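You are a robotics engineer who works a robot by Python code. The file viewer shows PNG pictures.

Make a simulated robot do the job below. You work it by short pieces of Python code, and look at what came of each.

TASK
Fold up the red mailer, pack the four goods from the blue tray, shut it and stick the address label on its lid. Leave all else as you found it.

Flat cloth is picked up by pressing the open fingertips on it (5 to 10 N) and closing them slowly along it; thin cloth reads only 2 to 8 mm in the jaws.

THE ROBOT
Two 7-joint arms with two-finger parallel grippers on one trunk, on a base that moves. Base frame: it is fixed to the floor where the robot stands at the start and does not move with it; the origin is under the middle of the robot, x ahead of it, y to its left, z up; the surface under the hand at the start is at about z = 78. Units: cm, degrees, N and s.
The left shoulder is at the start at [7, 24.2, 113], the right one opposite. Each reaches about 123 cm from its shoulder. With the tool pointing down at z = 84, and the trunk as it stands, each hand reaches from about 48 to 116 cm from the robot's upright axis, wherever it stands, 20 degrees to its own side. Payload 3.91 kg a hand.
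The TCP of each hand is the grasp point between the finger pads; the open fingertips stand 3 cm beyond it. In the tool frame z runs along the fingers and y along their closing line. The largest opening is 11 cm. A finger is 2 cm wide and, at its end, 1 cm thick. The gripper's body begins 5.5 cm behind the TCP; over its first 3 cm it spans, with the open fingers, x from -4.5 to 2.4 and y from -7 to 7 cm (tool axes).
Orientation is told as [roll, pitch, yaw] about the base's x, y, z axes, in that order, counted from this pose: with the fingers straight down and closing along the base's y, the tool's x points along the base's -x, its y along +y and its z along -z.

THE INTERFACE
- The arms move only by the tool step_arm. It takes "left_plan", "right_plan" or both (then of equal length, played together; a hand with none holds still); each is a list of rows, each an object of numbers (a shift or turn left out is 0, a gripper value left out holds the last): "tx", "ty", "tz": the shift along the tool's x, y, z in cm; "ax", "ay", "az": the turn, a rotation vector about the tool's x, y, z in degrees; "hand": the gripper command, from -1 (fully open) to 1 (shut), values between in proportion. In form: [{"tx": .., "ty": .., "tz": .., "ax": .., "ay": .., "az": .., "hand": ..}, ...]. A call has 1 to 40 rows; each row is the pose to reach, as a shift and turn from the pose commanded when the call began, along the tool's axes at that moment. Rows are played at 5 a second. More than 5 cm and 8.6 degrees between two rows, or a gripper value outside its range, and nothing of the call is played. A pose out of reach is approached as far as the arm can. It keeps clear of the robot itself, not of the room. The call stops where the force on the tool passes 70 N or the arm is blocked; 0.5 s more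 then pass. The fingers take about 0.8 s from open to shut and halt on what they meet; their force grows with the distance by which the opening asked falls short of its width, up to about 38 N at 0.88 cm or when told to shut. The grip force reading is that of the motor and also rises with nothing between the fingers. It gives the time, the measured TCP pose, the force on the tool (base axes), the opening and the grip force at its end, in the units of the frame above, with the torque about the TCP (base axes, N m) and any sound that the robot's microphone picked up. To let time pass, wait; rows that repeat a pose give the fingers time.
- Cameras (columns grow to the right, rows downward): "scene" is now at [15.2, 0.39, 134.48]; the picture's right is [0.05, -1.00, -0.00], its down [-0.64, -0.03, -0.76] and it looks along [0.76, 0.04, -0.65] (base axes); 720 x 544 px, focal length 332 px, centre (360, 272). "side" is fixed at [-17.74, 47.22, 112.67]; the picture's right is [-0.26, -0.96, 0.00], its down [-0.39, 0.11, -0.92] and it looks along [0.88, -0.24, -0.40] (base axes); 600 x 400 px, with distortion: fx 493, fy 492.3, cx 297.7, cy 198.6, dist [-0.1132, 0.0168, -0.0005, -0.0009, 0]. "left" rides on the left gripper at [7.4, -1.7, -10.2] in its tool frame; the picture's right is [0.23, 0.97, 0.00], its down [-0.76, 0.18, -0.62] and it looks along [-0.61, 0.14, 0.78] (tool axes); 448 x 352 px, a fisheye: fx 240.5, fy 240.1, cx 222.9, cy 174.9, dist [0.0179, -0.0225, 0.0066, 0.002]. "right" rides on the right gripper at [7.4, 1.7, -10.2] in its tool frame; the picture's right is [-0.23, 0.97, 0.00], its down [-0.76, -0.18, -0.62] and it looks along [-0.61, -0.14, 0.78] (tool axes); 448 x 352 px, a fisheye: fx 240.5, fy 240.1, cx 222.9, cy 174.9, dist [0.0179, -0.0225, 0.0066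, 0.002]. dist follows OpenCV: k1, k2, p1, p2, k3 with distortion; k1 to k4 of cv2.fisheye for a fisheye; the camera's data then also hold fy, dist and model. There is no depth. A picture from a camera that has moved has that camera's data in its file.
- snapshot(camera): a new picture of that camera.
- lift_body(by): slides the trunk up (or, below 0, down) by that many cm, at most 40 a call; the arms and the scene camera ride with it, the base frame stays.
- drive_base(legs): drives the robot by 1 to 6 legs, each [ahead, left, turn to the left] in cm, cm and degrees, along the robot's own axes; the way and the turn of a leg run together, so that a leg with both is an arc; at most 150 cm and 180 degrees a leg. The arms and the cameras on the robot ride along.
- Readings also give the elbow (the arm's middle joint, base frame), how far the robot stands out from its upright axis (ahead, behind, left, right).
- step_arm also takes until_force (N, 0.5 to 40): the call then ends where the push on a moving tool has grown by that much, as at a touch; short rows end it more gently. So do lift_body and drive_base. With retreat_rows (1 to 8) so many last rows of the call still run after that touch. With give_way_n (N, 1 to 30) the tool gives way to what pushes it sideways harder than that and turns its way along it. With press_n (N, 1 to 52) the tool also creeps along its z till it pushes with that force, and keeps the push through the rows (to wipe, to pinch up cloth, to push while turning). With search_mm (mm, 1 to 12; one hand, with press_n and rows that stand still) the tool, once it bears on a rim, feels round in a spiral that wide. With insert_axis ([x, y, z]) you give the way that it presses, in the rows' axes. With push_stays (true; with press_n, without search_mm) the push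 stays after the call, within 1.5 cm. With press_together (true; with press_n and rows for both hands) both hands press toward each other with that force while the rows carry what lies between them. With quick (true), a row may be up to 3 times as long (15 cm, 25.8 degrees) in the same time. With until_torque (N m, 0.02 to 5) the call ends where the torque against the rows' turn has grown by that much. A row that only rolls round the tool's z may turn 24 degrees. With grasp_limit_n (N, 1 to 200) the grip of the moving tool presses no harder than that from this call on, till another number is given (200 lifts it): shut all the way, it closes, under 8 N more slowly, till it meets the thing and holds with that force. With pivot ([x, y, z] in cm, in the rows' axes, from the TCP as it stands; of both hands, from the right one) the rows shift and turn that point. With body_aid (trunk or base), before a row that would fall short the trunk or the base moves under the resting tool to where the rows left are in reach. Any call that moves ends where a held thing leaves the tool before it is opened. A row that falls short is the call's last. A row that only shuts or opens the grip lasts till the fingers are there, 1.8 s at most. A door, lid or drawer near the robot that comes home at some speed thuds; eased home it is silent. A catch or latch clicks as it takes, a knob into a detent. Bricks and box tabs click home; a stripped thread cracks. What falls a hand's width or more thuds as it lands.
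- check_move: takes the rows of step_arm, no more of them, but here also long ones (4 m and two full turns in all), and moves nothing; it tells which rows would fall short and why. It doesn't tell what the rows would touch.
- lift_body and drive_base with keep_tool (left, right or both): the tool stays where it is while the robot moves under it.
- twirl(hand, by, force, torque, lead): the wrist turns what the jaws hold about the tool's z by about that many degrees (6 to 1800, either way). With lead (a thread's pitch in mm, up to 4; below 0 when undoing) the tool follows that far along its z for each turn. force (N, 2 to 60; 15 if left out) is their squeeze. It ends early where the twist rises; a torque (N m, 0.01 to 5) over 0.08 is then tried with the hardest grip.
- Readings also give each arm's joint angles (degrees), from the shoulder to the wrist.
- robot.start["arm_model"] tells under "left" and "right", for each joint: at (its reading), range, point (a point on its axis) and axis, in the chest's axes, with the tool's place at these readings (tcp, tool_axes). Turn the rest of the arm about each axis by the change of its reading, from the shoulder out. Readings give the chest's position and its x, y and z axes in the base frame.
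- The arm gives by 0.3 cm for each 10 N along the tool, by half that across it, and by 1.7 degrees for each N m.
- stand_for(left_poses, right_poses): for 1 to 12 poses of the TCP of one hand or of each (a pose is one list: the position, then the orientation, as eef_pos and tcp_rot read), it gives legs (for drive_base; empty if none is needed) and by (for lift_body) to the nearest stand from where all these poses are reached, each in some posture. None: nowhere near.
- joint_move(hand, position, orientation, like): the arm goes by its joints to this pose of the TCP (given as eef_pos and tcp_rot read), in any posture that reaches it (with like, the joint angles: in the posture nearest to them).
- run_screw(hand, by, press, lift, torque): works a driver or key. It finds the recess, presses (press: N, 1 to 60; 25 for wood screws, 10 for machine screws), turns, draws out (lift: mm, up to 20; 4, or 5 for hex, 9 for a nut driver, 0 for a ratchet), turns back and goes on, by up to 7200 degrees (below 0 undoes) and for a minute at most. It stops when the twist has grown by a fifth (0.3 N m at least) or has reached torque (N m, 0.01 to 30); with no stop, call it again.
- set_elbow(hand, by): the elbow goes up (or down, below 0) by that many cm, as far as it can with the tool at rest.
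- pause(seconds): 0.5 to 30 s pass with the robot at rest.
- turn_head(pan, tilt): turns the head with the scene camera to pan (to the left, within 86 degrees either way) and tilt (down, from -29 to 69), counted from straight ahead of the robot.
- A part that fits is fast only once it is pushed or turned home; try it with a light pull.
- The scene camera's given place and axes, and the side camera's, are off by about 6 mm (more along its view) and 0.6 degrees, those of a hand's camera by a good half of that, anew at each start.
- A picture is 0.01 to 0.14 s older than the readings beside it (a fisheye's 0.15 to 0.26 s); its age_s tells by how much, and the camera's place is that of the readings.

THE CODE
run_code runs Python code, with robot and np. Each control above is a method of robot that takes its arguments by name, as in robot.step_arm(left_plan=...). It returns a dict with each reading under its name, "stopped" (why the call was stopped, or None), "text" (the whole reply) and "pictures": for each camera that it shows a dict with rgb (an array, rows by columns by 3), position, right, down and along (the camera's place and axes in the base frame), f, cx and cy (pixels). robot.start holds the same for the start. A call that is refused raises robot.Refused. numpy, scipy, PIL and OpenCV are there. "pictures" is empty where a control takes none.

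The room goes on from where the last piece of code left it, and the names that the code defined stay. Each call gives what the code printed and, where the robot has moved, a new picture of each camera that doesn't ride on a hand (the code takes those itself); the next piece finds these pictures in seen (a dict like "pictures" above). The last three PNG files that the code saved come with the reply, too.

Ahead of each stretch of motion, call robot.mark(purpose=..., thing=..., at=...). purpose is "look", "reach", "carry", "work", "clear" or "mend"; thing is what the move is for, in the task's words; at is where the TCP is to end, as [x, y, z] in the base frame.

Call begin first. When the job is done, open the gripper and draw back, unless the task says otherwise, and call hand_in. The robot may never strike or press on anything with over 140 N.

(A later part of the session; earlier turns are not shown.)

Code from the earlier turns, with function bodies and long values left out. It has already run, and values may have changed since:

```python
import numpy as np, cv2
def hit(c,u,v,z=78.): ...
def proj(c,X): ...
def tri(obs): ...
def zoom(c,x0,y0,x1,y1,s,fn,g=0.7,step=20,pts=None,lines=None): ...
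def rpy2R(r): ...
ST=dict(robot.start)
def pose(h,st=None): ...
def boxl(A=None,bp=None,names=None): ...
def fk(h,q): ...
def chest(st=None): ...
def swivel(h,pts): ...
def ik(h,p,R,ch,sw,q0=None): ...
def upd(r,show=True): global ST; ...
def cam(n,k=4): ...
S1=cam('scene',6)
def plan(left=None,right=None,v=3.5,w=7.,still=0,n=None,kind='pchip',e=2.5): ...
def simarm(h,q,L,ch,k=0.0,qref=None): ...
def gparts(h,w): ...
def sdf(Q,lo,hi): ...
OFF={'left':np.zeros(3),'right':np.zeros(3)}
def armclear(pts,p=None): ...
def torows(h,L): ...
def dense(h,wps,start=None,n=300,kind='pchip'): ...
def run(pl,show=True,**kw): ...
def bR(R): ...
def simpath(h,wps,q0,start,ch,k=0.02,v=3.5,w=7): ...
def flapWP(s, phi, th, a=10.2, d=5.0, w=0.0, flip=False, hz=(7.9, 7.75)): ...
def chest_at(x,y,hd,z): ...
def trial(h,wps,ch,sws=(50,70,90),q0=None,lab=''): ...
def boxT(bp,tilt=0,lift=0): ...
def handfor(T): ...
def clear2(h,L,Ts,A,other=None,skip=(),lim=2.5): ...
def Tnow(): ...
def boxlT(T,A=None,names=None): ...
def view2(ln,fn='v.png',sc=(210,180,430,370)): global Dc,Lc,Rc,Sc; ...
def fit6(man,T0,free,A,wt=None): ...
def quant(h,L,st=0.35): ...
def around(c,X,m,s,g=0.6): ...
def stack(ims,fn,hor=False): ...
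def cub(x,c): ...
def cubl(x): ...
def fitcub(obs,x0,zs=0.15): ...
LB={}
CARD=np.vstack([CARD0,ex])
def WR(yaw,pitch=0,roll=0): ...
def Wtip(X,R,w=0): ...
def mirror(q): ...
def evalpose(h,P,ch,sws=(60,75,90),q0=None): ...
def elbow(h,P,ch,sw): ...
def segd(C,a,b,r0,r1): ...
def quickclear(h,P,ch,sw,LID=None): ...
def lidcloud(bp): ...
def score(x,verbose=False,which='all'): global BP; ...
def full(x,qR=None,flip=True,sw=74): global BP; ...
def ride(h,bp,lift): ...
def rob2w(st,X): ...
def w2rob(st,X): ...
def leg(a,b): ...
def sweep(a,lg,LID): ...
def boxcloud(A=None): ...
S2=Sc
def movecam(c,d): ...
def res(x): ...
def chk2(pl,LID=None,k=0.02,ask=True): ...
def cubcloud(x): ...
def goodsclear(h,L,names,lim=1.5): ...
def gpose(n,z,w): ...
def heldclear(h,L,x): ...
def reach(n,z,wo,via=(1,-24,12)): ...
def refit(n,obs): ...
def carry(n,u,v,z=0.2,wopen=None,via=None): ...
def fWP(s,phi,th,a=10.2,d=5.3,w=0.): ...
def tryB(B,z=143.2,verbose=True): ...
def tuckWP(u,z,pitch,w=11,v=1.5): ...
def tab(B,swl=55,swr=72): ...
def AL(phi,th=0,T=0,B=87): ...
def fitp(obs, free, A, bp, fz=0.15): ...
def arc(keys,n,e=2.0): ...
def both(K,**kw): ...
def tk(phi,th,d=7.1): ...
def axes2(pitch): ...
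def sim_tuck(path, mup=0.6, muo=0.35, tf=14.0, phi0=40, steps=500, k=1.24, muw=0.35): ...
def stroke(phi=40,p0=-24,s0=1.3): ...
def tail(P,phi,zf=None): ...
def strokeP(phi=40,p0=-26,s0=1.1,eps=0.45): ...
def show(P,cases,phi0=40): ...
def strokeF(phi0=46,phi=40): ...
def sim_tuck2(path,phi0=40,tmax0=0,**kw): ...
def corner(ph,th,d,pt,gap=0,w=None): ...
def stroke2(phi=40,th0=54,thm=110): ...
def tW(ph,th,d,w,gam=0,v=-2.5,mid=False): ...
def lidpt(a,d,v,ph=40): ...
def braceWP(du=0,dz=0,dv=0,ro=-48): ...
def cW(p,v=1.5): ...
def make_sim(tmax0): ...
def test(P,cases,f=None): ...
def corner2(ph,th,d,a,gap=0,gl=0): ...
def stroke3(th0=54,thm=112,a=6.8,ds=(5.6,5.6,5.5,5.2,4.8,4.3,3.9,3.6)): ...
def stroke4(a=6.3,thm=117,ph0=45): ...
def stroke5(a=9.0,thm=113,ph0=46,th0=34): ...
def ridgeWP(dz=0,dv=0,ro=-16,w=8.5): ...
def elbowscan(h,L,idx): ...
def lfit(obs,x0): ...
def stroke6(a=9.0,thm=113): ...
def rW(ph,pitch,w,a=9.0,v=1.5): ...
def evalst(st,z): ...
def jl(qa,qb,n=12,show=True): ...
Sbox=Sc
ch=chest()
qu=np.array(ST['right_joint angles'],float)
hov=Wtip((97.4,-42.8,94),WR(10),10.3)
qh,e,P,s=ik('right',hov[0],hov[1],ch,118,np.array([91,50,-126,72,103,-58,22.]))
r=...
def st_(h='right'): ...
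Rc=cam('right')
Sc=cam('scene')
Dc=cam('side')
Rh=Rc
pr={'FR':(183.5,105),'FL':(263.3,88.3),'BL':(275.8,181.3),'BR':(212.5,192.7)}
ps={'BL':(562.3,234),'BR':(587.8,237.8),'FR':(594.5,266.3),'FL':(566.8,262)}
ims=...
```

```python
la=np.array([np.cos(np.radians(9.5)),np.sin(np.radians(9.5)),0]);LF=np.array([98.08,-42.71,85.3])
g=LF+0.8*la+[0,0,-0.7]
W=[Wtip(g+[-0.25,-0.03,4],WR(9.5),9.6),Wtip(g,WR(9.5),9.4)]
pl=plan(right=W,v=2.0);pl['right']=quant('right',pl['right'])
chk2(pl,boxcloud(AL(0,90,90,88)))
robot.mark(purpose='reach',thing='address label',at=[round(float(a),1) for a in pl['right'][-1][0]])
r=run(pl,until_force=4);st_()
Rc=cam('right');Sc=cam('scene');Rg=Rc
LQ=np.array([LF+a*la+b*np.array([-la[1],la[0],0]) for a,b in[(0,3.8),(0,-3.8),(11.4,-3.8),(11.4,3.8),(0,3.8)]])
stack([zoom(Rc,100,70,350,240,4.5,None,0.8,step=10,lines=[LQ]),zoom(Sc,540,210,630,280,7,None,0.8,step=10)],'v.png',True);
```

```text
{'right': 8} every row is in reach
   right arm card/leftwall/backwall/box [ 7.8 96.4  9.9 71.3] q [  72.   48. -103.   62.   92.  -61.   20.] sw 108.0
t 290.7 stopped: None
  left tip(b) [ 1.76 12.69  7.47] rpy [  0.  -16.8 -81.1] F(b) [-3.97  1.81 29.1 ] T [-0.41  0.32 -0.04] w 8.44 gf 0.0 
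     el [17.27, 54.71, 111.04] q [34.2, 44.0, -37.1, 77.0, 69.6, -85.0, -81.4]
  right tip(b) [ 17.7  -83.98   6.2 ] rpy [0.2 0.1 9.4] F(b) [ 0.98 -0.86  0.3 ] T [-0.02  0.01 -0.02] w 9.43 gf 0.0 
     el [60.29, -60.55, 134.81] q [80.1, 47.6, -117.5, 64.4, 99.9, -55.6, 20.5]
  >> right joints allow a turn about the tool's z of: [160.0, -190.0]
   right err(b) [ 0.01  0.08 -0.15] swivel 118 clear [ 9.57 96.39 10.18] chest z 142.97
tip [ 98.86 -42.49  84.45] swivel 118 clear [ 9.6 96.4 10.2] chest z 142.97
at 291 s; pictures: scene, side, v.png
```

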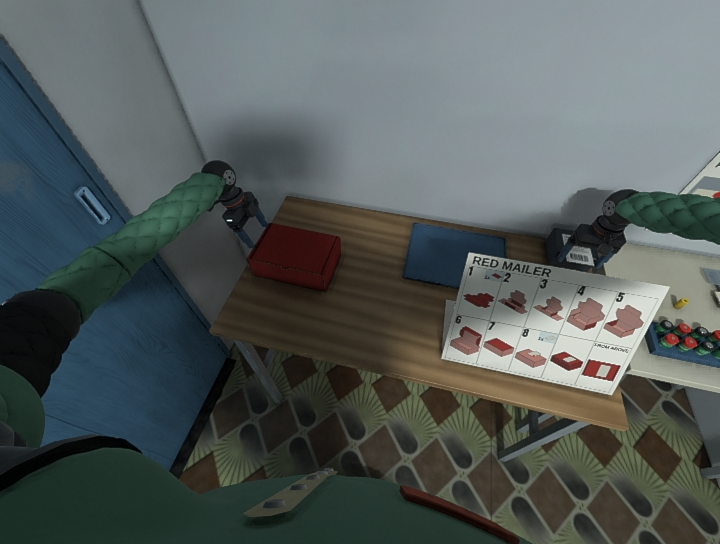

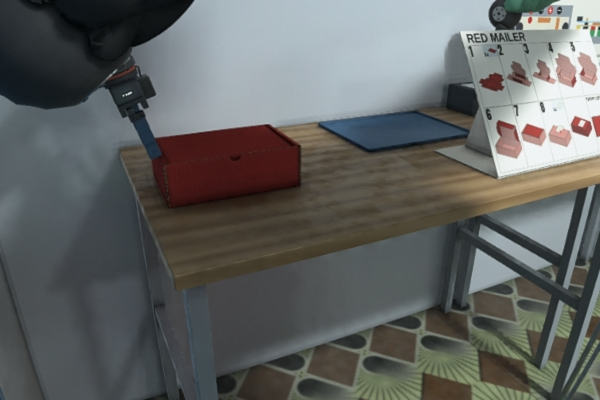

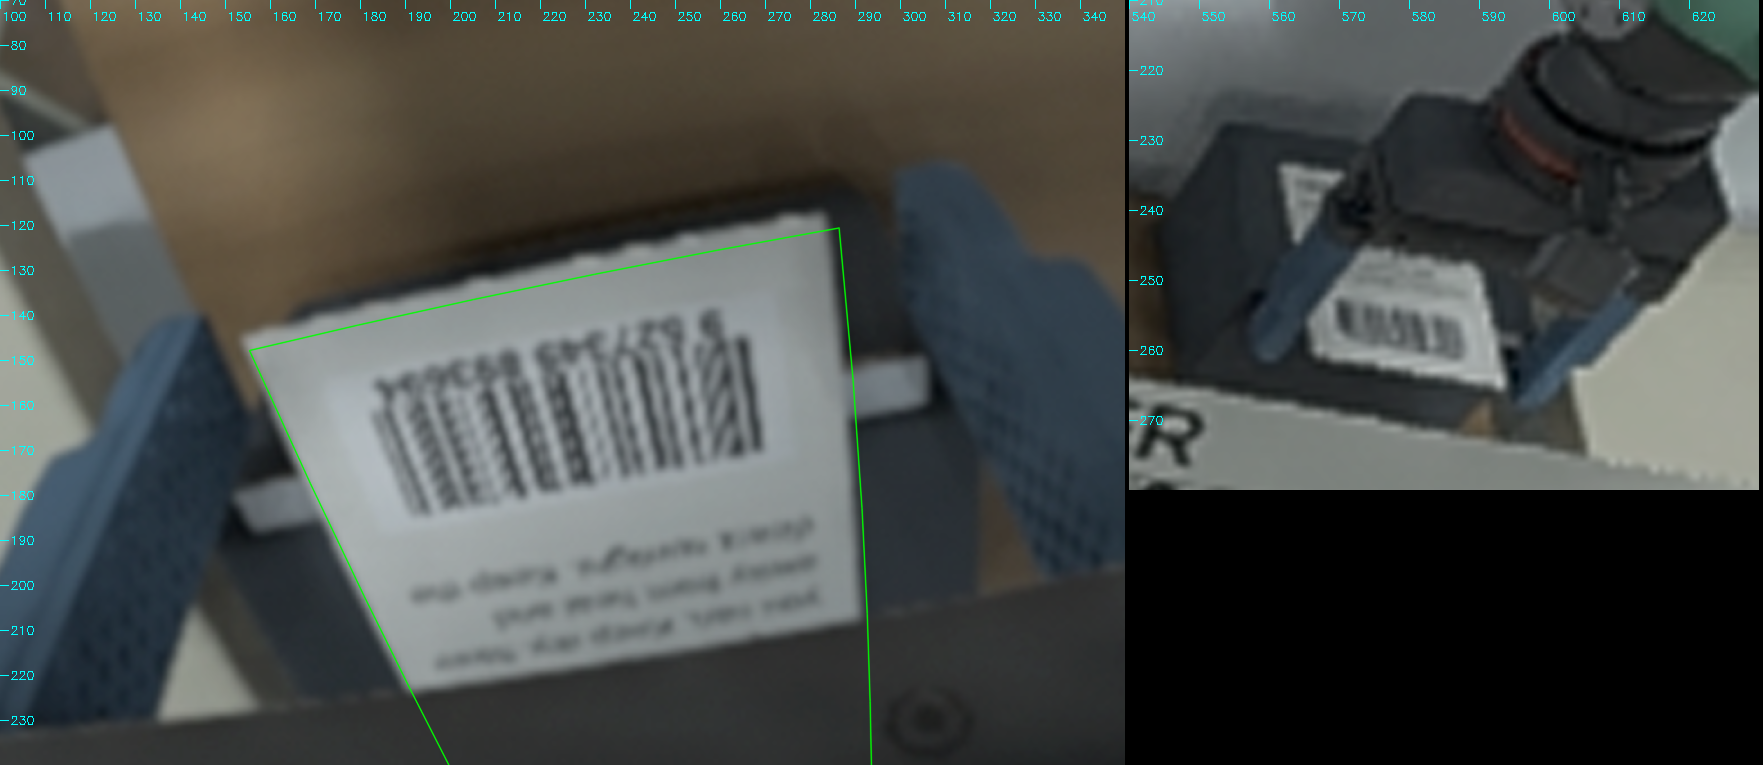

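```python
pg={'FR':(153.5,144.8),'FL':(283.3,116.8)}
Q={}
for k in pg:
    X,e=tri([(Rh,*pr[k]),(Rg,*pg[k])]);Q[k]=X;print(k,X.round(2),e,'tool',((X-pose('right')[0])@pose('right')[1]).round(2))
print(np.linalg.norm(Q['FR']-Q['FL']))
for a,b in[((179.5,128.5),(151.5,179.5)),((278.5,109),(305.5,148.7)),((279.5,116.5),(306.5,159.5))]:
    X,e=tri([(Rh,*a),(Rg,*b)]);print('bar',X.round(2),e,'tool',((X-pose('right')[0])@pose('right')[1]).round(2))
p,R=pose('right');print(proj(Rg,np.array([p+R@[x,y,3] for y in(-4.71,4.71) for x in(1,-1)])).round(1))
```

```text
FR [ 98.8  -46.6   84.91] [array([-0.8, -0.7]), array([1.3, 1. ])] tool [ 0.74 -4.04  2.53]
FL [ 98.02 -38.71  83.58] [array([-0.,  0.]), array([ 0.1, -0.1])] tool [0.22 3.87 3.88]
8.040975725569002
bar [101.24 -47.3   85.14] [array([-0.6, -0.4]), array([1. , 0.5])] tool [-1.56 -5.13  2.29]
bar [100.04 -37.2   84.2 ] [array([-0.,  0.]), array([ 0., -0.])] tool [-2.03  5.03  3.26]
bar [100.81 -37.07  84.34] [array([ 0., -0.]), array([-0.1,  0. ])] tool [-2.81  5.03  3.12]
[[145.5 140.6]
 [157.2 165.9]
 [299.4 108.7]
 [301.3 138.1]]
at 291 s; pictures: none, as the robot has not moved
```

```python
for z in(84.2,84.5,84.8,85.1,85.4):
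    A_={k:hit(Rh,*pr[k],z) for k in pg};B_={k:hit(Rg,*pg[k],z) for k in pg}
    print(z,np.linalg.norm(A_['FR']-A_['FL']).round(2),np.linalg.norm(B_['FR']-B_['FL']).round(2),((A_['FR']+A_['FL'])/2).round(2),((B_['FR']+B_['FL'])/2).round(2),'bar',np.linalg.norm(hit(Rh,179.5,128.5,z)-hit(Rh,278.5,109,z)).round(2),np.linalg.norm(hit(Rg,151.5,179.5,z)-hit(Rg,305.5,148.7,z)).round(2))
p,R=pose('right')
for k,px in {'FL':(566,261.3),'FR':(593.7,265.5)}.items(): print(k,tri([(Rg,*pg[k]),(Sc,*px)]))
tips=np.array([p+R@[x,y,3] for y in(-4.71,4.71) for x in(1,-1)])
stack([zoom(Sc,550,235,615,275,14,None,0.6,step=5,pts=tips),zoom(Rg,120,90,330,200,4.5,None,0.6,step=10,pts=tips)],'v.png',True);
```

```text
84.2 7.98 8.19 [ 98.48 -42.74  84.2 ] [ 98.43 -42.9   84.2 ] bar 10.4 10.73
84.5 7.87 7.99 [ 98.37 -42.73  84.5 ] [ 98.27 -42.89  84.5 ] bar 10.26 10.48
84.8 7.77 7.8 [ 98.26 -42.72  84.8 ] [ 98.12 -42.87  84.8 ] bar 10.12 10.23
85.1 7.66 7.61 [ 98.16 -42.72  85.1 ] [ 97.96 -42.85  85.1 ] bar 9.98 9.98
85.4 7.55 7.42 [ 98.05 -42.71  85.4 ] [ 97.81 -42.83  85.4 ] bar 9.84 9.73
FL (array([ 97.21, -39.19,  85.03]), [array([-1.7, -2.1]), array([-0.2, -0.5])])
FR (array([ 98.64, -46.77,  85.02]), [array([-2.3, -0.1]), array([-0.5, -0.2])])
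at 291 s; pictures: v.png
```

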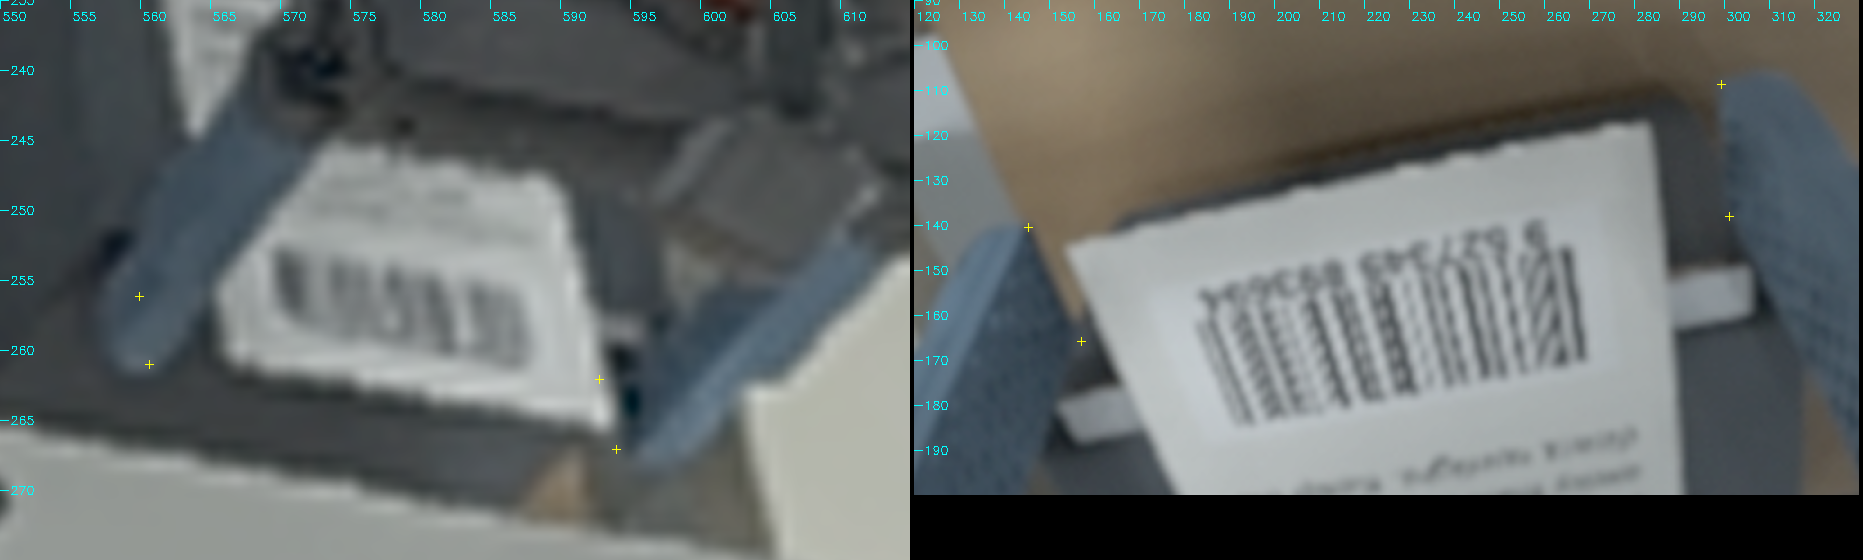

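```python
g=np.array([98.86,-42.70,84.42])
L=[Wtip(g+[0,0.1,0.02],WR(9.5),8.7),Wtip(g,WR(9.5),8.1),Wtip(g,WR(9.5),7.35),Wtip(g,WR(9.5),7.35),Wtip(g,WR(9.5),7.35)]
robot.mark(purpose='reach',thing='address label (grip its free end)',at=[round(float(a),1) for a in L[-1][0]])
r=run({'right':L},grasp_limit_n=6);st_()
Rc=cam('right');Sc=cam('scene')
stack([zoom(Rc,100,70,350,240,4.5,None,0.8,step=10),zoom(Sc,540,210,630,280,7,None,0.8,step=10)],'v.png',True);
```

```text
t 293.0 stopped: None
  left tip(b) [ 1.76 12.69  7.47] rpy [ -0.1 -16.8 -81.2] F(b) [-3.92  1.5  28.1 ] T [-0.41  0.29 -0.07] w 8.44 gf 0.2 
     el [17.27, 54.71, 111.04] q [34.3, 44.0, -37.2, 77.0, 69.6, -85.0, -81.4]
  right tip(b) [ 17.67 -84.36   6.18] rpy [-0.1  0.1  9.8] F(b) [ 0.3   3.29 -0.1 ] T [ 0.09 -0.   -0.1 ] w 7.61 gf 7.5 
     el [60.2, -60.56, 134.72] q [80.0, 47.7, -117.4, 64.4, 99.5, -55.7, 20.3]
  >> right joints allow a turn about the tool's z of: [160.0, -190.0]
   right err(b) [ 0.01 -0.16  0.01] swivel 117 clear [ 9.52 96.26 10.3 ] chest z 143.11
tip [ 98.89 -42.87  84.43] swivel 117 clear [ 9.5 96.3 10.3] chest z 143.11
at 293 s; pictures: scene, side, v.png
```

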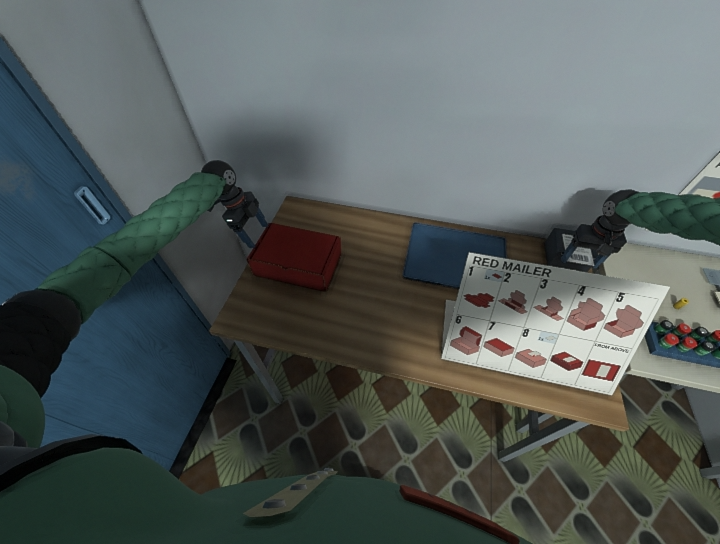

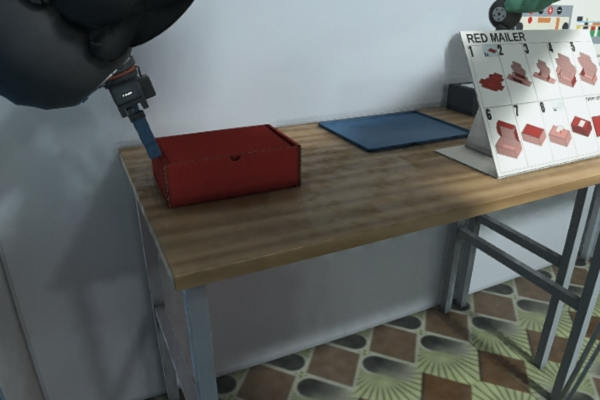

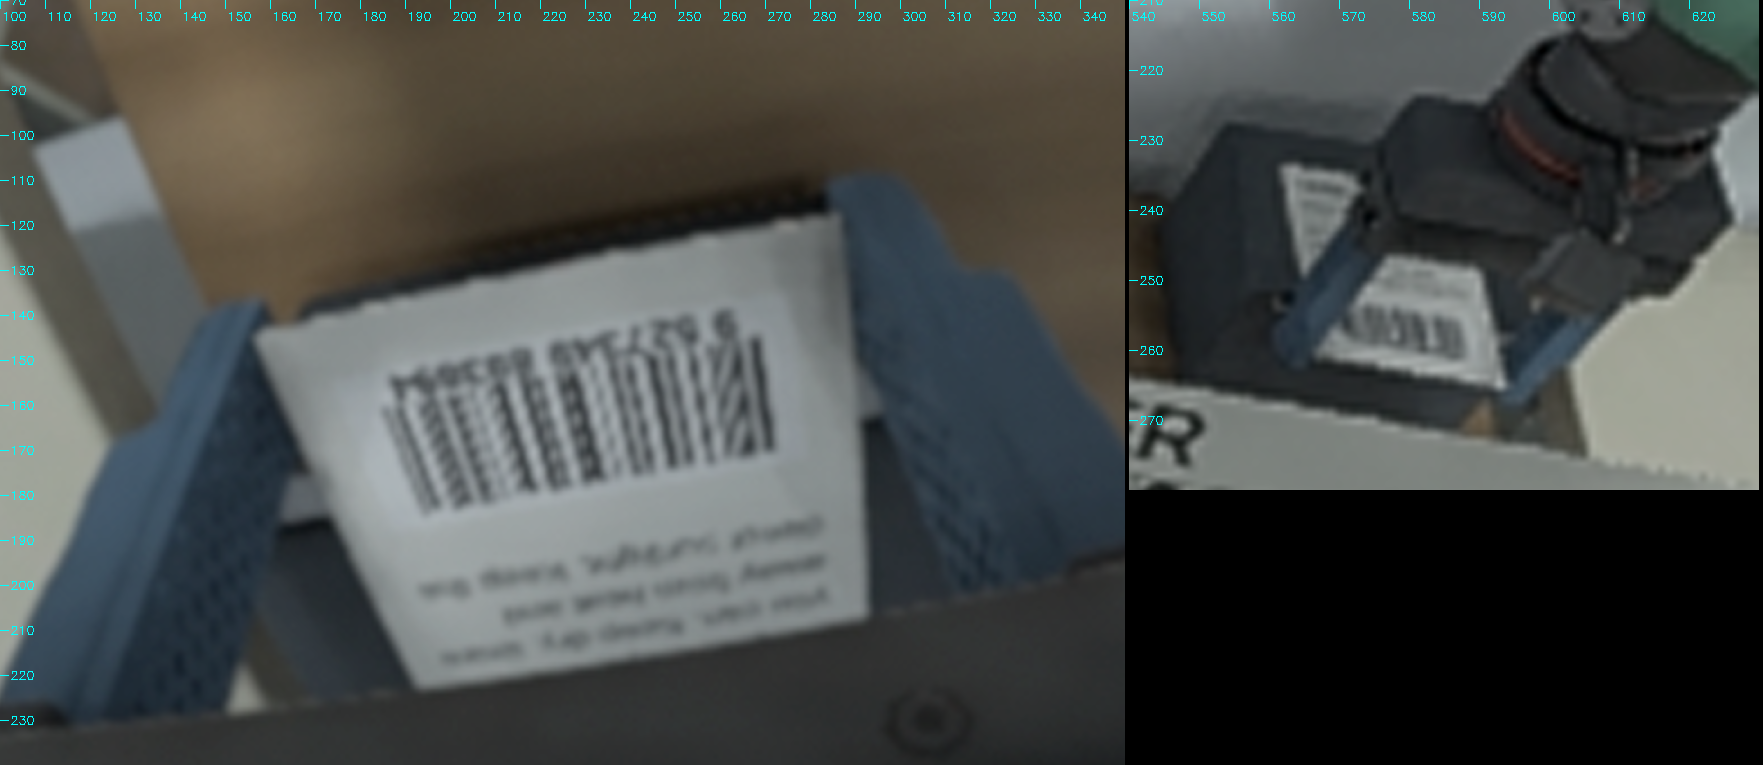

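```python
p,R=pose('right');d=-la*np.cos(np.radians(30))+[0,0,0.5]
L=[(p+d*s+[0,0.08,0],R,7.35) for s in(0.12,0.3,0.55,0.9,1.3,1.8,2.4,3.0,3.5)]
robot.mark(purpose='work',thing='address label (peel it off the dispenser)',at=[round(float(a),1) for a in L[-1][0]])
r=run({'right':L},until_force=6);st_()
Rc=cam('right');Sc=cam('scene')
stack([zoom(Rc,100,70,350,240,4.5,None,0.8,step=10),zoom(Sc,540,210,630,280,7,None,0.8,step=10)],'v.png',True);
```

```text
t 294.3 stopped: stopped in row 4 (right hand): the force on the tool changed by as much as was asked; the commanded pose now lies on the row's line, as far along as the tool got
  left tip(b) [ 1.77 12.69  7.47] rpy [ -0.1 -16.8 -81.2] F(b) [-4.02  0.81 27.  ] T [-0.36  0.27 -0.07] w 8.44 gf 0.1 
     el [17.27, 54.71, 111.04] q [34.3, 44.0, -37.2, 77.0, 69.6, -85.0, -81.4]
  right tip(b) [ 17.6  -84.23   6.51] rpy [ 0.  -0.1 10. ] F(b) [-0.25  2.36  1.1 ] T [ 0.06 -0.03  0.12] w 7.54 gf 6.8 
     el [59.74, -60.65, 134.98] q [80.1, 48.0, -117.2, 64.9, 99.1, -55.6, 20.5]
  >> right joints allow a turn about the tool's z of: [160.0, -190.0]
  >> stopped in row 4 (right hand): the force on the tool changed by as much as was asked; the commanded pose now lies on the row's line, as far along as the tool got
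   right err(b) [ 2.94  0.09 -1.42] swivel 117 clear [ 9.59 96.25 10.41] chest z 143.11
tip [ 98.8  -42.75  84.76] swivel 117 clear [ 9.6 96.3 10.4] chest z 143.11
at 294 s; pictures: scene, side, v.png
```

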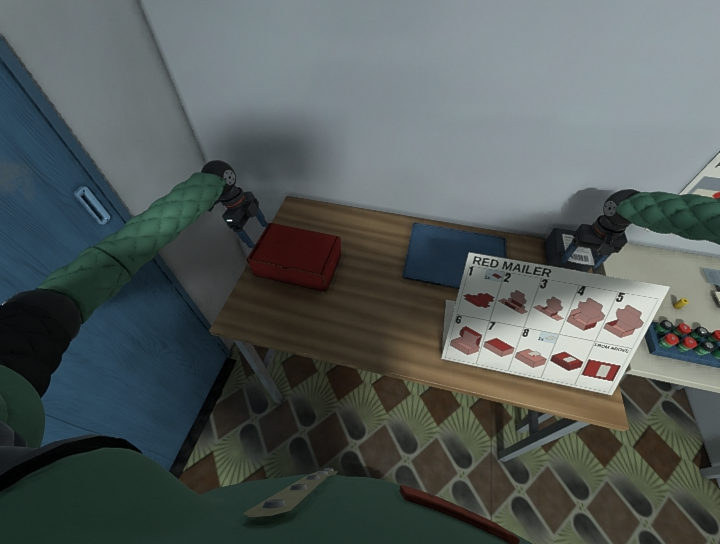

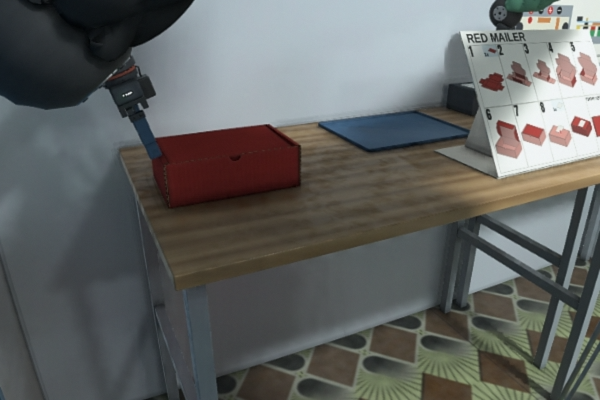

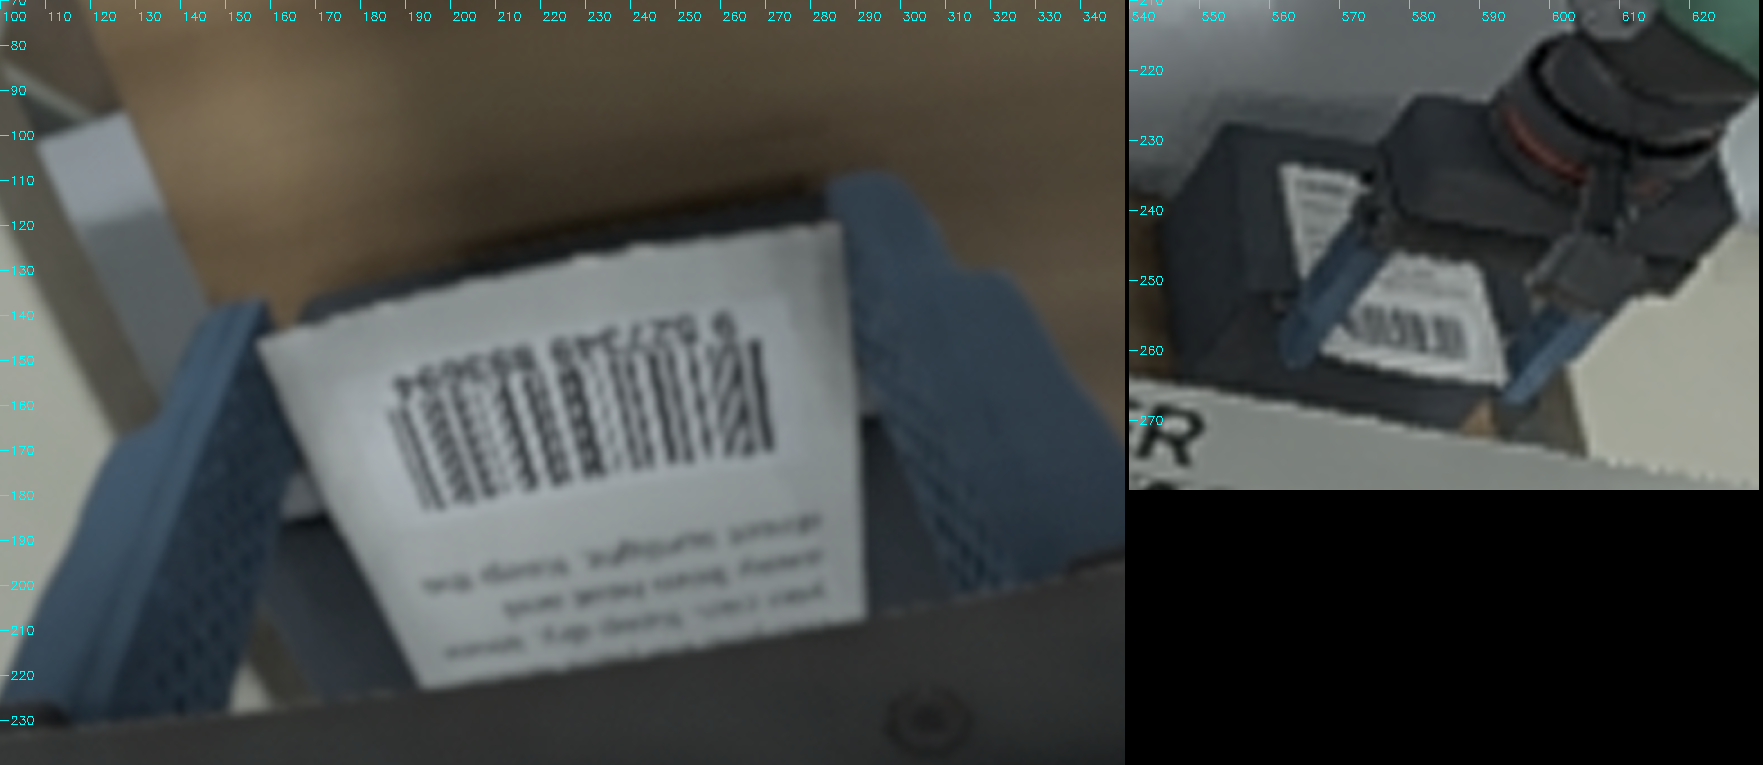

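```python
p,R=pose('right');t0=p+R@[0,0,2.45]
def peelW(h,back,pit): 
    R_=WR(9.7,pit);return (t0+back*la+[0,0.06,h]-R_@[0,0,2.45],R_,7.35)
L=[peelW(*k) for k in[(0.15,0.06,-1),(0.45,0.15,-3),(0.8,0.27,-5),(1.1,0.37,-7),(1.25,0.42,-8)]]
chk2({'right':L},boxcloud(AL(0,90,90,88)))
robot.mark(purpose='work',thing='address label (peel it off the dispenser)',at=[round(float(a),1) for a in L[-1][0]])
r=run({'right':L},until_force=4);st_()
Rc=cam('right');Sc=cam('scene')
stack([zoom(Rc,100,70,350,240,4.5,None,0.8,step=10),zoom(Sc,540,210,630,280,7,None,0.8,step=10)],'v.png',True);
```

```text
{'right': 5} every row is in reach
   right arm card/leftwall/backwall/box [ 9.3 96.3  7.7 71.5] q [  75.   44. -107.   55.   99.  -69.   15.] sw 110.0
t 295.4 stopped: stopped in row 3 (right hand): the force on the tool changed by as much as was asked; the commanded pose now lies on the row's line, as far along as the tool got
  left tip(b) [ 1.76 12.68  7.47] rpy [ -0.1 -16.8 -81.2] F(b) [-3.24  2.01 28.2 ] T [-0.39  0.28 -0.09] w 8.44 gf 0.2 
     el [16.97, 54.36, 111.68] q [34.3, 44.0, -37.2, 77.0, 69.6, -85.0, -81.4]
  right tip(b) [ 17.56 -84.26   6.63] rpy [-0.4  2.6  9.6] F(b) [-0.02 -2.12  2.3 ] T [-0.05 -0.03 -0.06] w 7.47 gf 4.2 
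     el [60.59, -59.86, 134.93] q [80.0, 47.1, -116.8, 63.3, 100.3, -58.7, 19.7]
  >> right joints allow a turn about the tool's z of: [160.0, -190.0]
  >> stopped in row 3 (right hand): the force on the tool changed by as much as was asked; the commanded pose now lies on the row's line, as far along as the tool got
   right err(b) [-0.67 -0.08 -1.11] swivel 117 clear [10.14 96.31  9.96] chest z 143.11
tip [ 98.76 -42.78  84.88] swivel 117 clear [10.1 96.3 10. ] chest z 143.11
at 295 s; pictures: scene, side, v.png
```

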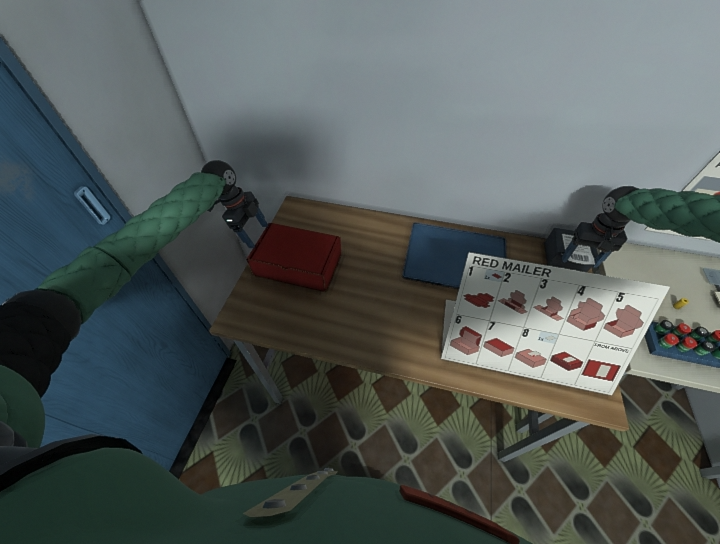

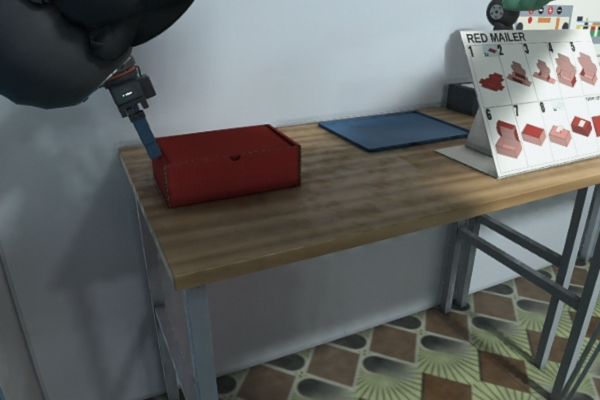

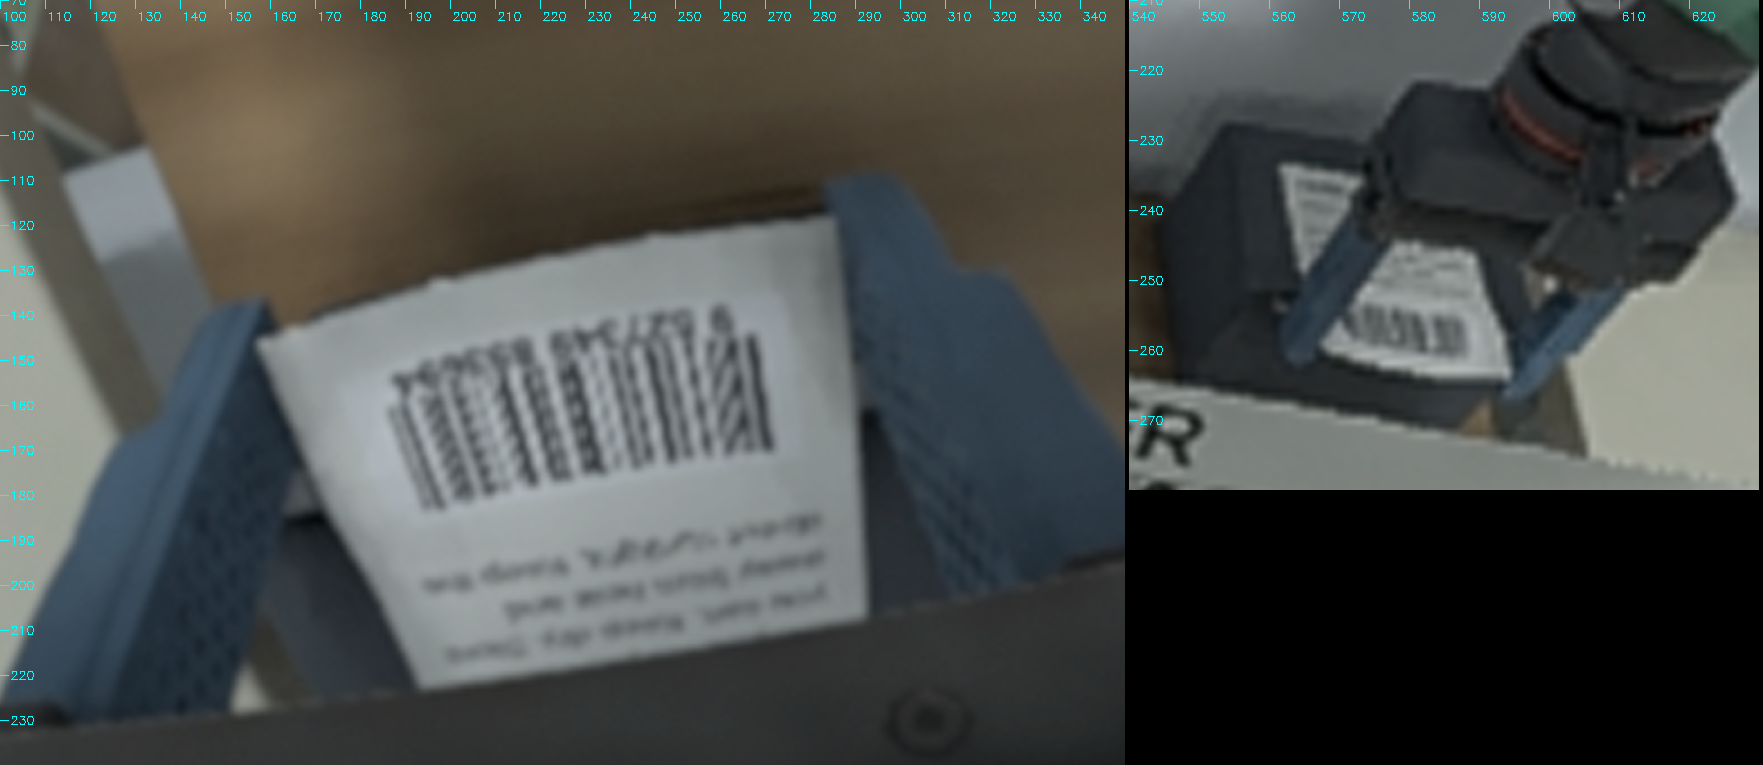

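```python
for nm,o in {'batBL':[(Sbox,663,324),(S2,477.5,254.5),(S1,643,281.5)],'batFL':[(Sbox,669,339),(S2,484,265),(S1,648,293.5)],'peg':[(Sbox,682,301),(S2,482,228),(S1,657,260)]}.items(): print(nm,*tri(o))
print(hit(S2,466,233,82), hit(Rg,*pg['FR'],85.0),hit(Rh,*pr['FR'],85.0),hit(Rg,151.5,179.5,84.8),hit(Rg,305.5,148.7,84.8))
lb=np.array([-la[1],la[0],0]);FRc=np.array([98.72,-46.64,85.0])
def lw(s,b,z=0): return FRc+s*la+b*lb+[0,0,z]
def w2l(X): d=np.asarray(X)-FRc;return np.stack([d@la,d@lb,d[...,2]],-1)
print(w2l(hit(Rg,151.5,179.5,84.8)),w2l(hit(Rg,305.5,148.7,84.8)),w2l(hit(Rh,175,138.5,84.95)),w2l(hit(Rh,203,207,84.95)))
def grid(ss,bs,zs): return np.array([lw(s,b,z) for s in ss for b in bs for z in zs])
LABC=grid(np.arange(0,11.6,.25),np.arange(0,7.7,.25),[0]);BARC=grid([2.3,2.7,3.1],np.arange(-1.2,8.9,.3),[-0.1,-0.7]);BLKC=grid(np.arange(3.3,14,.5),np.arange(-2.1,9.8,.5),[-0.05,-2,-4,-7])
NBR=np.array([[x,y,z] for x in np.arange(76,93,1.5) for y in np.arange(-86,-60,1.5) for z in(85.5,)]+[[x,y,83] for x in np.arange(94,101,1.) for y in np.arange(-76,-62,1.)])
def hclear(h,L,C):
    best={}
    for i,(p,R,w) in enumerate(L):
        for n,X in C.items():
            Q=(X-p)@R
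            for k,bs in gparts(h,w).items():
                d=min(sdf(Q,*b).min() for b in bs)
                if d<best.get((n,k),(6,))[0]: best[(n,k)]=(round(float(d),2),i)
    print(best)
def lowW(s,b,z,yaw,roll,w,pit=0):
    R_=WR(yaw,pit,roll);return (lw(s,b,z)-R_@[0,-w/2,3],R_,w)
p,R=pose('right');print('lower tip now',w2l(p+R@[0,-3.73,3]))
W=[(p,R,9.3),lowW(-1.5,-1.2,-0.3,3,10,9.3),lowW(-2.3,-1.8,-1.1,-18,36,6.5),lowW(-1.6,-1.5,-1.73,-35.5,60,4)]
pl=plan(right=W);pl['right']=quant('right',pl['right'])
chk2(pl,boxcloud(AL(0,90,90,88)),k=0.0);chk2(pl,boxcloud(AL(0,90,90,88)),ask=False)
hclear('right',pl['right'],dict(lab=LABC,bar=BARC,blk=BLKC,card=CARD,nbr=NBR))
o=simarm('right',ST['right_joint angles'],pl['right'],chest(),0.0)
for x,l in zip(o,pl['right']): print(x[0].round(),x[1][3].round(),x[1][5].round(),w2l(l[0]+l[1]@[0,-l[2]/2,3]).round(1),w2l(l[0]+l[1]@[0,l[2]/2,3]).round(1),round(l[2],1))
```

```text
batBL [ 84.14 -63.42  85.89] [array([2.5, 0.2]), array([-0.2,  0.1]), array([-1.9,  0. ])]
batFL [ 79.17 -63.38  86.84] [array([ 1.4, -0.4]), array([0.5, 0.4]), array([-1.7, -0. ])]
peg [ 95.71 -69.93  84.58] [array([ 1.8, -0.1]), array([-0.1,  0.1]), array([-1.3,  0.2])]
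[ 96.69 -65.55  82.  ] [ 98.67 -46.64  85.  ] [ 98.84 -46.51  85.  ] [101.45 -47.5   84.8 ] [ 99.66 -37.43  84.8 ]
[ 2.55 -1.3  -0.2 ] [ 2.44  8.93 -0.2 ] [ 3.52 -1.9  -0.05] [13.97 -1.77 -0.05]
lower tip now [ 0.68  0.07 -0.09]
{'right': 14} every row is in reach
   right arm card/leftwall/backwall/box [ 6.9 96.3  9.6 71.5] q [ 43.  61. -73.  65. 163. -32. -12.] sw 101.0
   right arm card/leftwall/backwall/box [ 6.3 96.3  9.6 71.5] q [ 33.  59. -55.  65. 145. -34.  -2.] sw 90.0
{('lab', 'f+'): (0.27, 0), ('lab', 'f-'): (0.17, 0), ('bar', 'f+'): (0.63, 0), ('bar', 'f-'): (0.61, 0), ('blk', 'f+'): (1.63, 0), ('blk', 'f-'): (1.61, 0), ('nbr', 'body'): (0.42, 13), ('nbr', 'f-'): (5.0, 12), ('nbr', 'wrist'): (3.54, 13)}
[  79.   46. -116.   60.  101.  -59.   18.] [ 61. -59. 134.] [100. -42. 107.] [ 0.7 -0.2 -0.1] [ 0.7  7.8 -0.1] 7.9
[  79.   46. -116.   61.  102.  -59.   18.] [ 61. -59. 134.] [ 99. -43. 107.] [ 0.5 -0.9 -0.1] [ 0.5  8.4 -0. ] 9.3
[  78.   50. -114.   63.  105.  -56.   18.] [ 59. -62. 134.] [ 98. -45. 107.] [-0.9 -1.  -0.1] [-0.3  8.2  0.8] 9.3
[  76.   52. -111.   64.  109.  -53.   17.] [ 58. -64. 133.] [ 97. -48. 107.] [-1.6 -1.3 -0.4] [-0.4  7.7  1.5] 9.3
[  74.   54. -108.   64.  114.  -51.   16.] [ 56. -65. 133.] [ 97. -51. 107.] [-1.9 -1.6 -0.7] [-0.2  6.8  1.9] 8.9
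[  72.   55. -105.   64.  119.  -49.   15.] [ 55. -67. 132.] [ 96. -53. 106.] [-2.2 -1.7 -1. ] [-0.1  5.7  2.2] 8.3
[  69.   57. -102.   63.  125.  -47.   13.] [ 54. -68. 131.] [ 95. -56. 105.] [-2.3 -1.8 -1.1] [0.1 4.4 2.5] 7.6
[ 66.  58. -99.  63. 130. -45.  11.] [ 53. -69. 130.] [ 94. -58. 104.] [-2.3 -1.8 -1.1] [0.1 3.3 2.6] 6.8
[ 63.  59. -95.  63. 137. -42.   8.] [ 51. -70. 129.] [ 93. -59. 103.] [-2.3 -1.8 -1.1] [0.1 2.4 2.8] 6.2
[ 59.  60. -90.  64. 143. -39.   5.] [ 50. -71. 128.] [ 92. -61. 101.] [-2.1 -1.7 -1.2] [0.1 1.7 2.7] 5.6
[ 54.  61. -85.  64. 150. -36.  -0.] [ 48. -72. 126.] [ 90. -62. 100.] [-2.  -1.6 -1.4] [0.  0.9 2.4] 5.0
[ 48.  61. -79.  65. 157. -33.  -7.] [ 47. -72. 124.] [ 88. -63.  98.] [-1.8 -1.6 -1.6] [-0.1  0.3  2.1] 4.5
[ 45.  61. -75.  65. 162. -32. -11.] [ 46. -72. 123.] [ 87. -63.  96.] [-1.7 -1.6 -1.8] [-0.1  0.1  2. ] 4.5
[ 43.  61. -73.  65. 163. -32. -12.] [ 46. -72. 123.] [ 87. -63.  96.] [-1.6 -1.5 -1.7] [-0.2 -0.1  1.7] 4.0
at 295 s; pictures: scene, side
```

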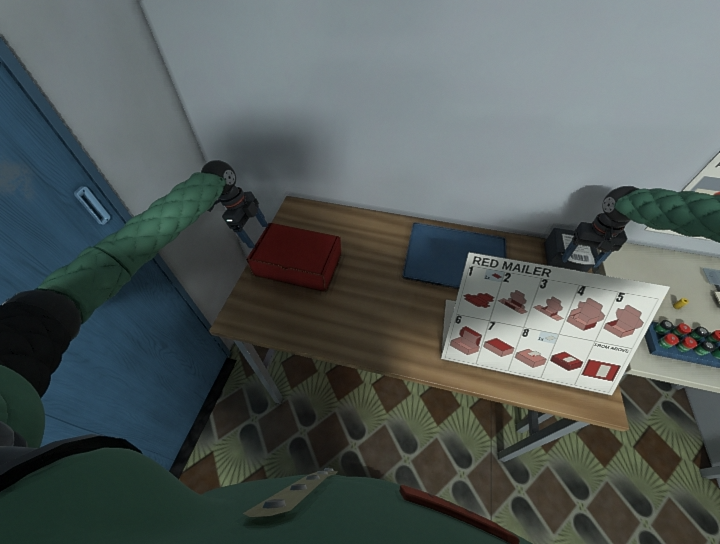

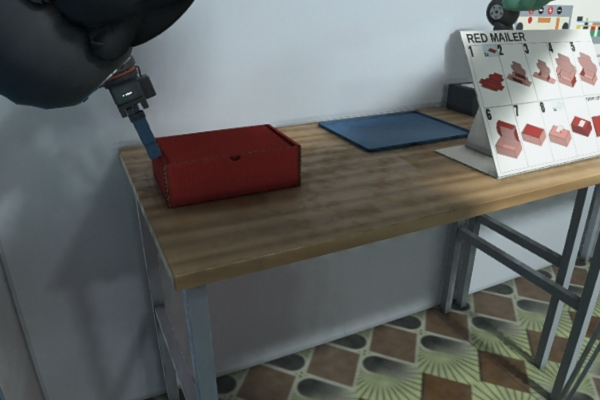

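```python
print(hit(S2,466,233,84.6))
rr=np.array([np.sin(np.radians(10)),-np.cos(np.radians(10)),0])
def cyl(c,r_): return np.array([c+[a*np.cos(t),a*np.sin(t),0] for a in(0,r_) for t in np.linspace(0,6.28,12)])
NBR=np.vstack([cyl(np.array(c)+k*5*rr,2.2) for c in([84.3,-63.2,87.],[79.2,-63.6,87.]) for k in range(4)]+[cyl(np.array([95.7,-69.9,85.]),1.5),cyl(np.r_[hit(S2,466,233,84.6)[:2],85.],1.5)])
for yaw,roll in[(-35.5,60),(-35.5,54),(-30,54),(-30,50),(-25,54)]:
    f=np.array([np.cos(np.radians(90+yaw-9.5)),np.sin(np.radians(90+yaw-9.5))]);t=np.radians(90-roll);w=3.6
    lo=np.array([1.2,1.35])-f*(w/2*np.sin(t)+2.4)
    W=[(p,R,9.3),lowW(-2.0,-1.1,-0.2,7,8,9.3),lowW(-2.3,-1.6,-1.0,yaw/2+3,roll*0.6,6.5),lowW(*lo,-w/2*np.cos(t),yaw,roll,w)]
    pl=plan(right=W);pl['right']=quant('right',pl['right']);print('==',yaw,roll,lo)
    chk2(pl,boxcloud(AL(0,90,90,88)),k=0.0,ask=False);chk2(pl,boxcloud(AL(0,90,90,88)),k=0.04,ask=False)
    hclear('right',pl['right'][2:],dict(lab=LABC,bar=BARC,card=CARD,nbr=NBR))
```

```text
[ 94.4  -63.99  84.6 ]
== -35.5 60 [-1.13 -0.98]
   right arm card/leftwall/backwall/box [ 7.  96.3  9.6 71.5] q [ 44.  61. -74.  65. 164. -31. -12.] sw 102.0
   right arm card/leftwall/backwall/box [ 5.9 96.3  9.6 71.5] q [ 25.  54. -38.  65. 128. -39.   7.] sw 78.0
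{('lab', 'f+'): (1.17, 0), ('lab', 'f-'): (1.23, 0), ('bar', 'f+'): (2.21, 12), ('bar', 'f-'): (2.9, 11), ('nbr', 'body'): (1.86, 12), ('nbr', 'wrist'): (3.17, 12)}
== -35.5 54 [-1.25 -1.1 ]
   right arm card/leftwall/backwall/box [ 6.7 96.3  9.6 71.5] q [ 49.  62. -81.  66. 155. -29.  -2.] sw 104.0
   right arm card/leftwall/backwall/box [ 5.8 96.3  9.6 71.5] q [ 30.  57. -46.  66. 123. -37.  14.] sw 83.0
{('lab', 'f+'): (1.21, 0), ('lab', 'f-'): (1.27, 0), ('bar', 'f+'): (2.05, 11), ('bar', 'f-'): (3.0, 11), ('nbr', 'body'): (3.01, 11), ('nbr', 'wrist'): (5.18, 11)}
== -30 54 [-1.   -1.32]
   right arm card/leftwall/backwall/box [ 7.  96.3  9.6 71.5] q [ 51.  60. -82.  62. 156. -36.  -6.] sw 104.0
   right arm card/leftwall/backwall/box [ 6.  96.3  9.6 71.5] q [ 32.  56. -47.  62. 126. -43.   8.] sw 82.0
{('lab', 'f+'): (1.26, 0), ('lab', 'f-'): (1.35, 0), ('bar', 'f+'): (1.95, 10), ('bar', 'f-'): (2.74, 10), ('nbr', 'body'): (2.88, 10), ('nbr', 'wrist'): (5.14, 10)}
== -30 50 [-1.06 -1.39]
   right arm card/leftwall/backwall/box [ 7.  96.3  9.6 71.5] q [ 54.  61. -85.  63. 150. -35.  -0.] sw 106.0
   right arm card/leftwall/backwall/box [ 5.9 96.3  9.6 71.5] q [ 35.  56. -51.  63. 122. -43.  13.] sw 84.0
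{('lab', 'f+'): (1.21, 0), ('lab', 'f-'): (1.26, 0), ('bar', 'f+'): (1.86, 10), ('bar', 'f-'): (2.8, 10), ('nbr', 'body'): (3.71, 10)}
== -25 54 [-0.76 -1.5 ]
   right arm card/leftwall/backwall/box [ 7.1 96.3  9.6 71.5] q [ 52.  59. -82.  58. 156. -42.  -9.] sw 104.0
   right arm card/leftwall/backwall/box [ 6.  96.3  9.6 71.5] q [ 34.  54. -47.  58. 127. -49.   3.] sw 81.0
{('lab', 'f+'): (1.21, 0), ('lab', 'f-'): (1.27, 0), ('bar', 'f+'): (1.87, 10), ('bar', 'f-'): (2.51, 10), ('nbr', 'body'): (3.08, 10), ('nbr', 'wrist'): (5.13, 10)}
at 295 s; pictures: none, as the robot has not moved
```

```python
yaw,roll=-30,54;w=3.6
W=[(p,R,9.3),lowW(-2.0,-1.1,-0.2,7,8,9.3),lowW(-2.3,-1.7,-1.0,yaw/2+3,roll*0.6,6.5),lowW(-1.1,-1.45,-1.46,yaw,roll,w)]
pl=plan(right=W);pl['right']=quant('right',pl['right'])
pl['right']=[(p,R,9.3)]+[(a,b,9.3 if i<2 else c) for i,(a,b,c) in enumerate(pl['right'])][1:]
chk2(pl,boxcloud(AL(0,90,90,88)),k=0.0)
robot.mark(purpose='mend',thing='address label (grip anew, flat on its free corner)',at=[round(float(a),1) for a in pl['right'][-1][0]])
r=run(pl,grasp_limit_n=20);st_()
Rc=cam('right');Sc=cam('scene');Rp=Rc
LQ=np.array([lw(0,0),lw(0,7.62),lw(11.43,7.62),lw(11.43,0),lw(0,0)])
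stack([zoom(Rc,100,20,350,240,4,None,0.8,step=10,lines=[LQ]),zoom(Sc,540,210,680,330,6,None,0.8,step=10)],'v.png',True);
```

```text
{'right': 13} every row is in reach
   right arm card/leftwall/backwall/box [ 7.1 96.3  9.6 71.5] q [ 51.  60. -82.  62. 156. -36.  -6.] sw 104.0
t 298.9 stopped: None
  left tip(b) [ 1.77 12.69  7.47] rpy [ -0.1 -16.8 -81.2] F(b) [-3.41  1.53 26.7 ] T [-0.4   0.29 -0.1 ] w 8.44 gf 0.3 
     el [17.3, 54.58, 111.41] q [34.4, 43.9, -37.2, 76.5, 69.6, -84.9, -81.7]
  right tip(b) [ 16.43 -88.65   6.63] rpy [ 54.2   0.6 -30.1] F(b) [-0.06 -0.4  -0.4 ] T [-0.02  0.   -0.04] w 3.78 gf 0.2 
     el [46.29, -72.07, 122.8] q [44.0, 60.7, -70.5, 64.3, 146.6, -36.9, -0.5]
  >> right joints allow a turn about the tool's z of: [180.0, -180.0]
   right err(b) [-0.08  0.04 -0.13] swivel 98 clear [ 8.02 96.63 17.1 ] chest z 142.98
tip [ 98.3  -47.3   84.88] swivel 98 clear [ 8.  96.6 17.1] chest z 142.98
at 299 s; pictures: scene, side, v.png
```

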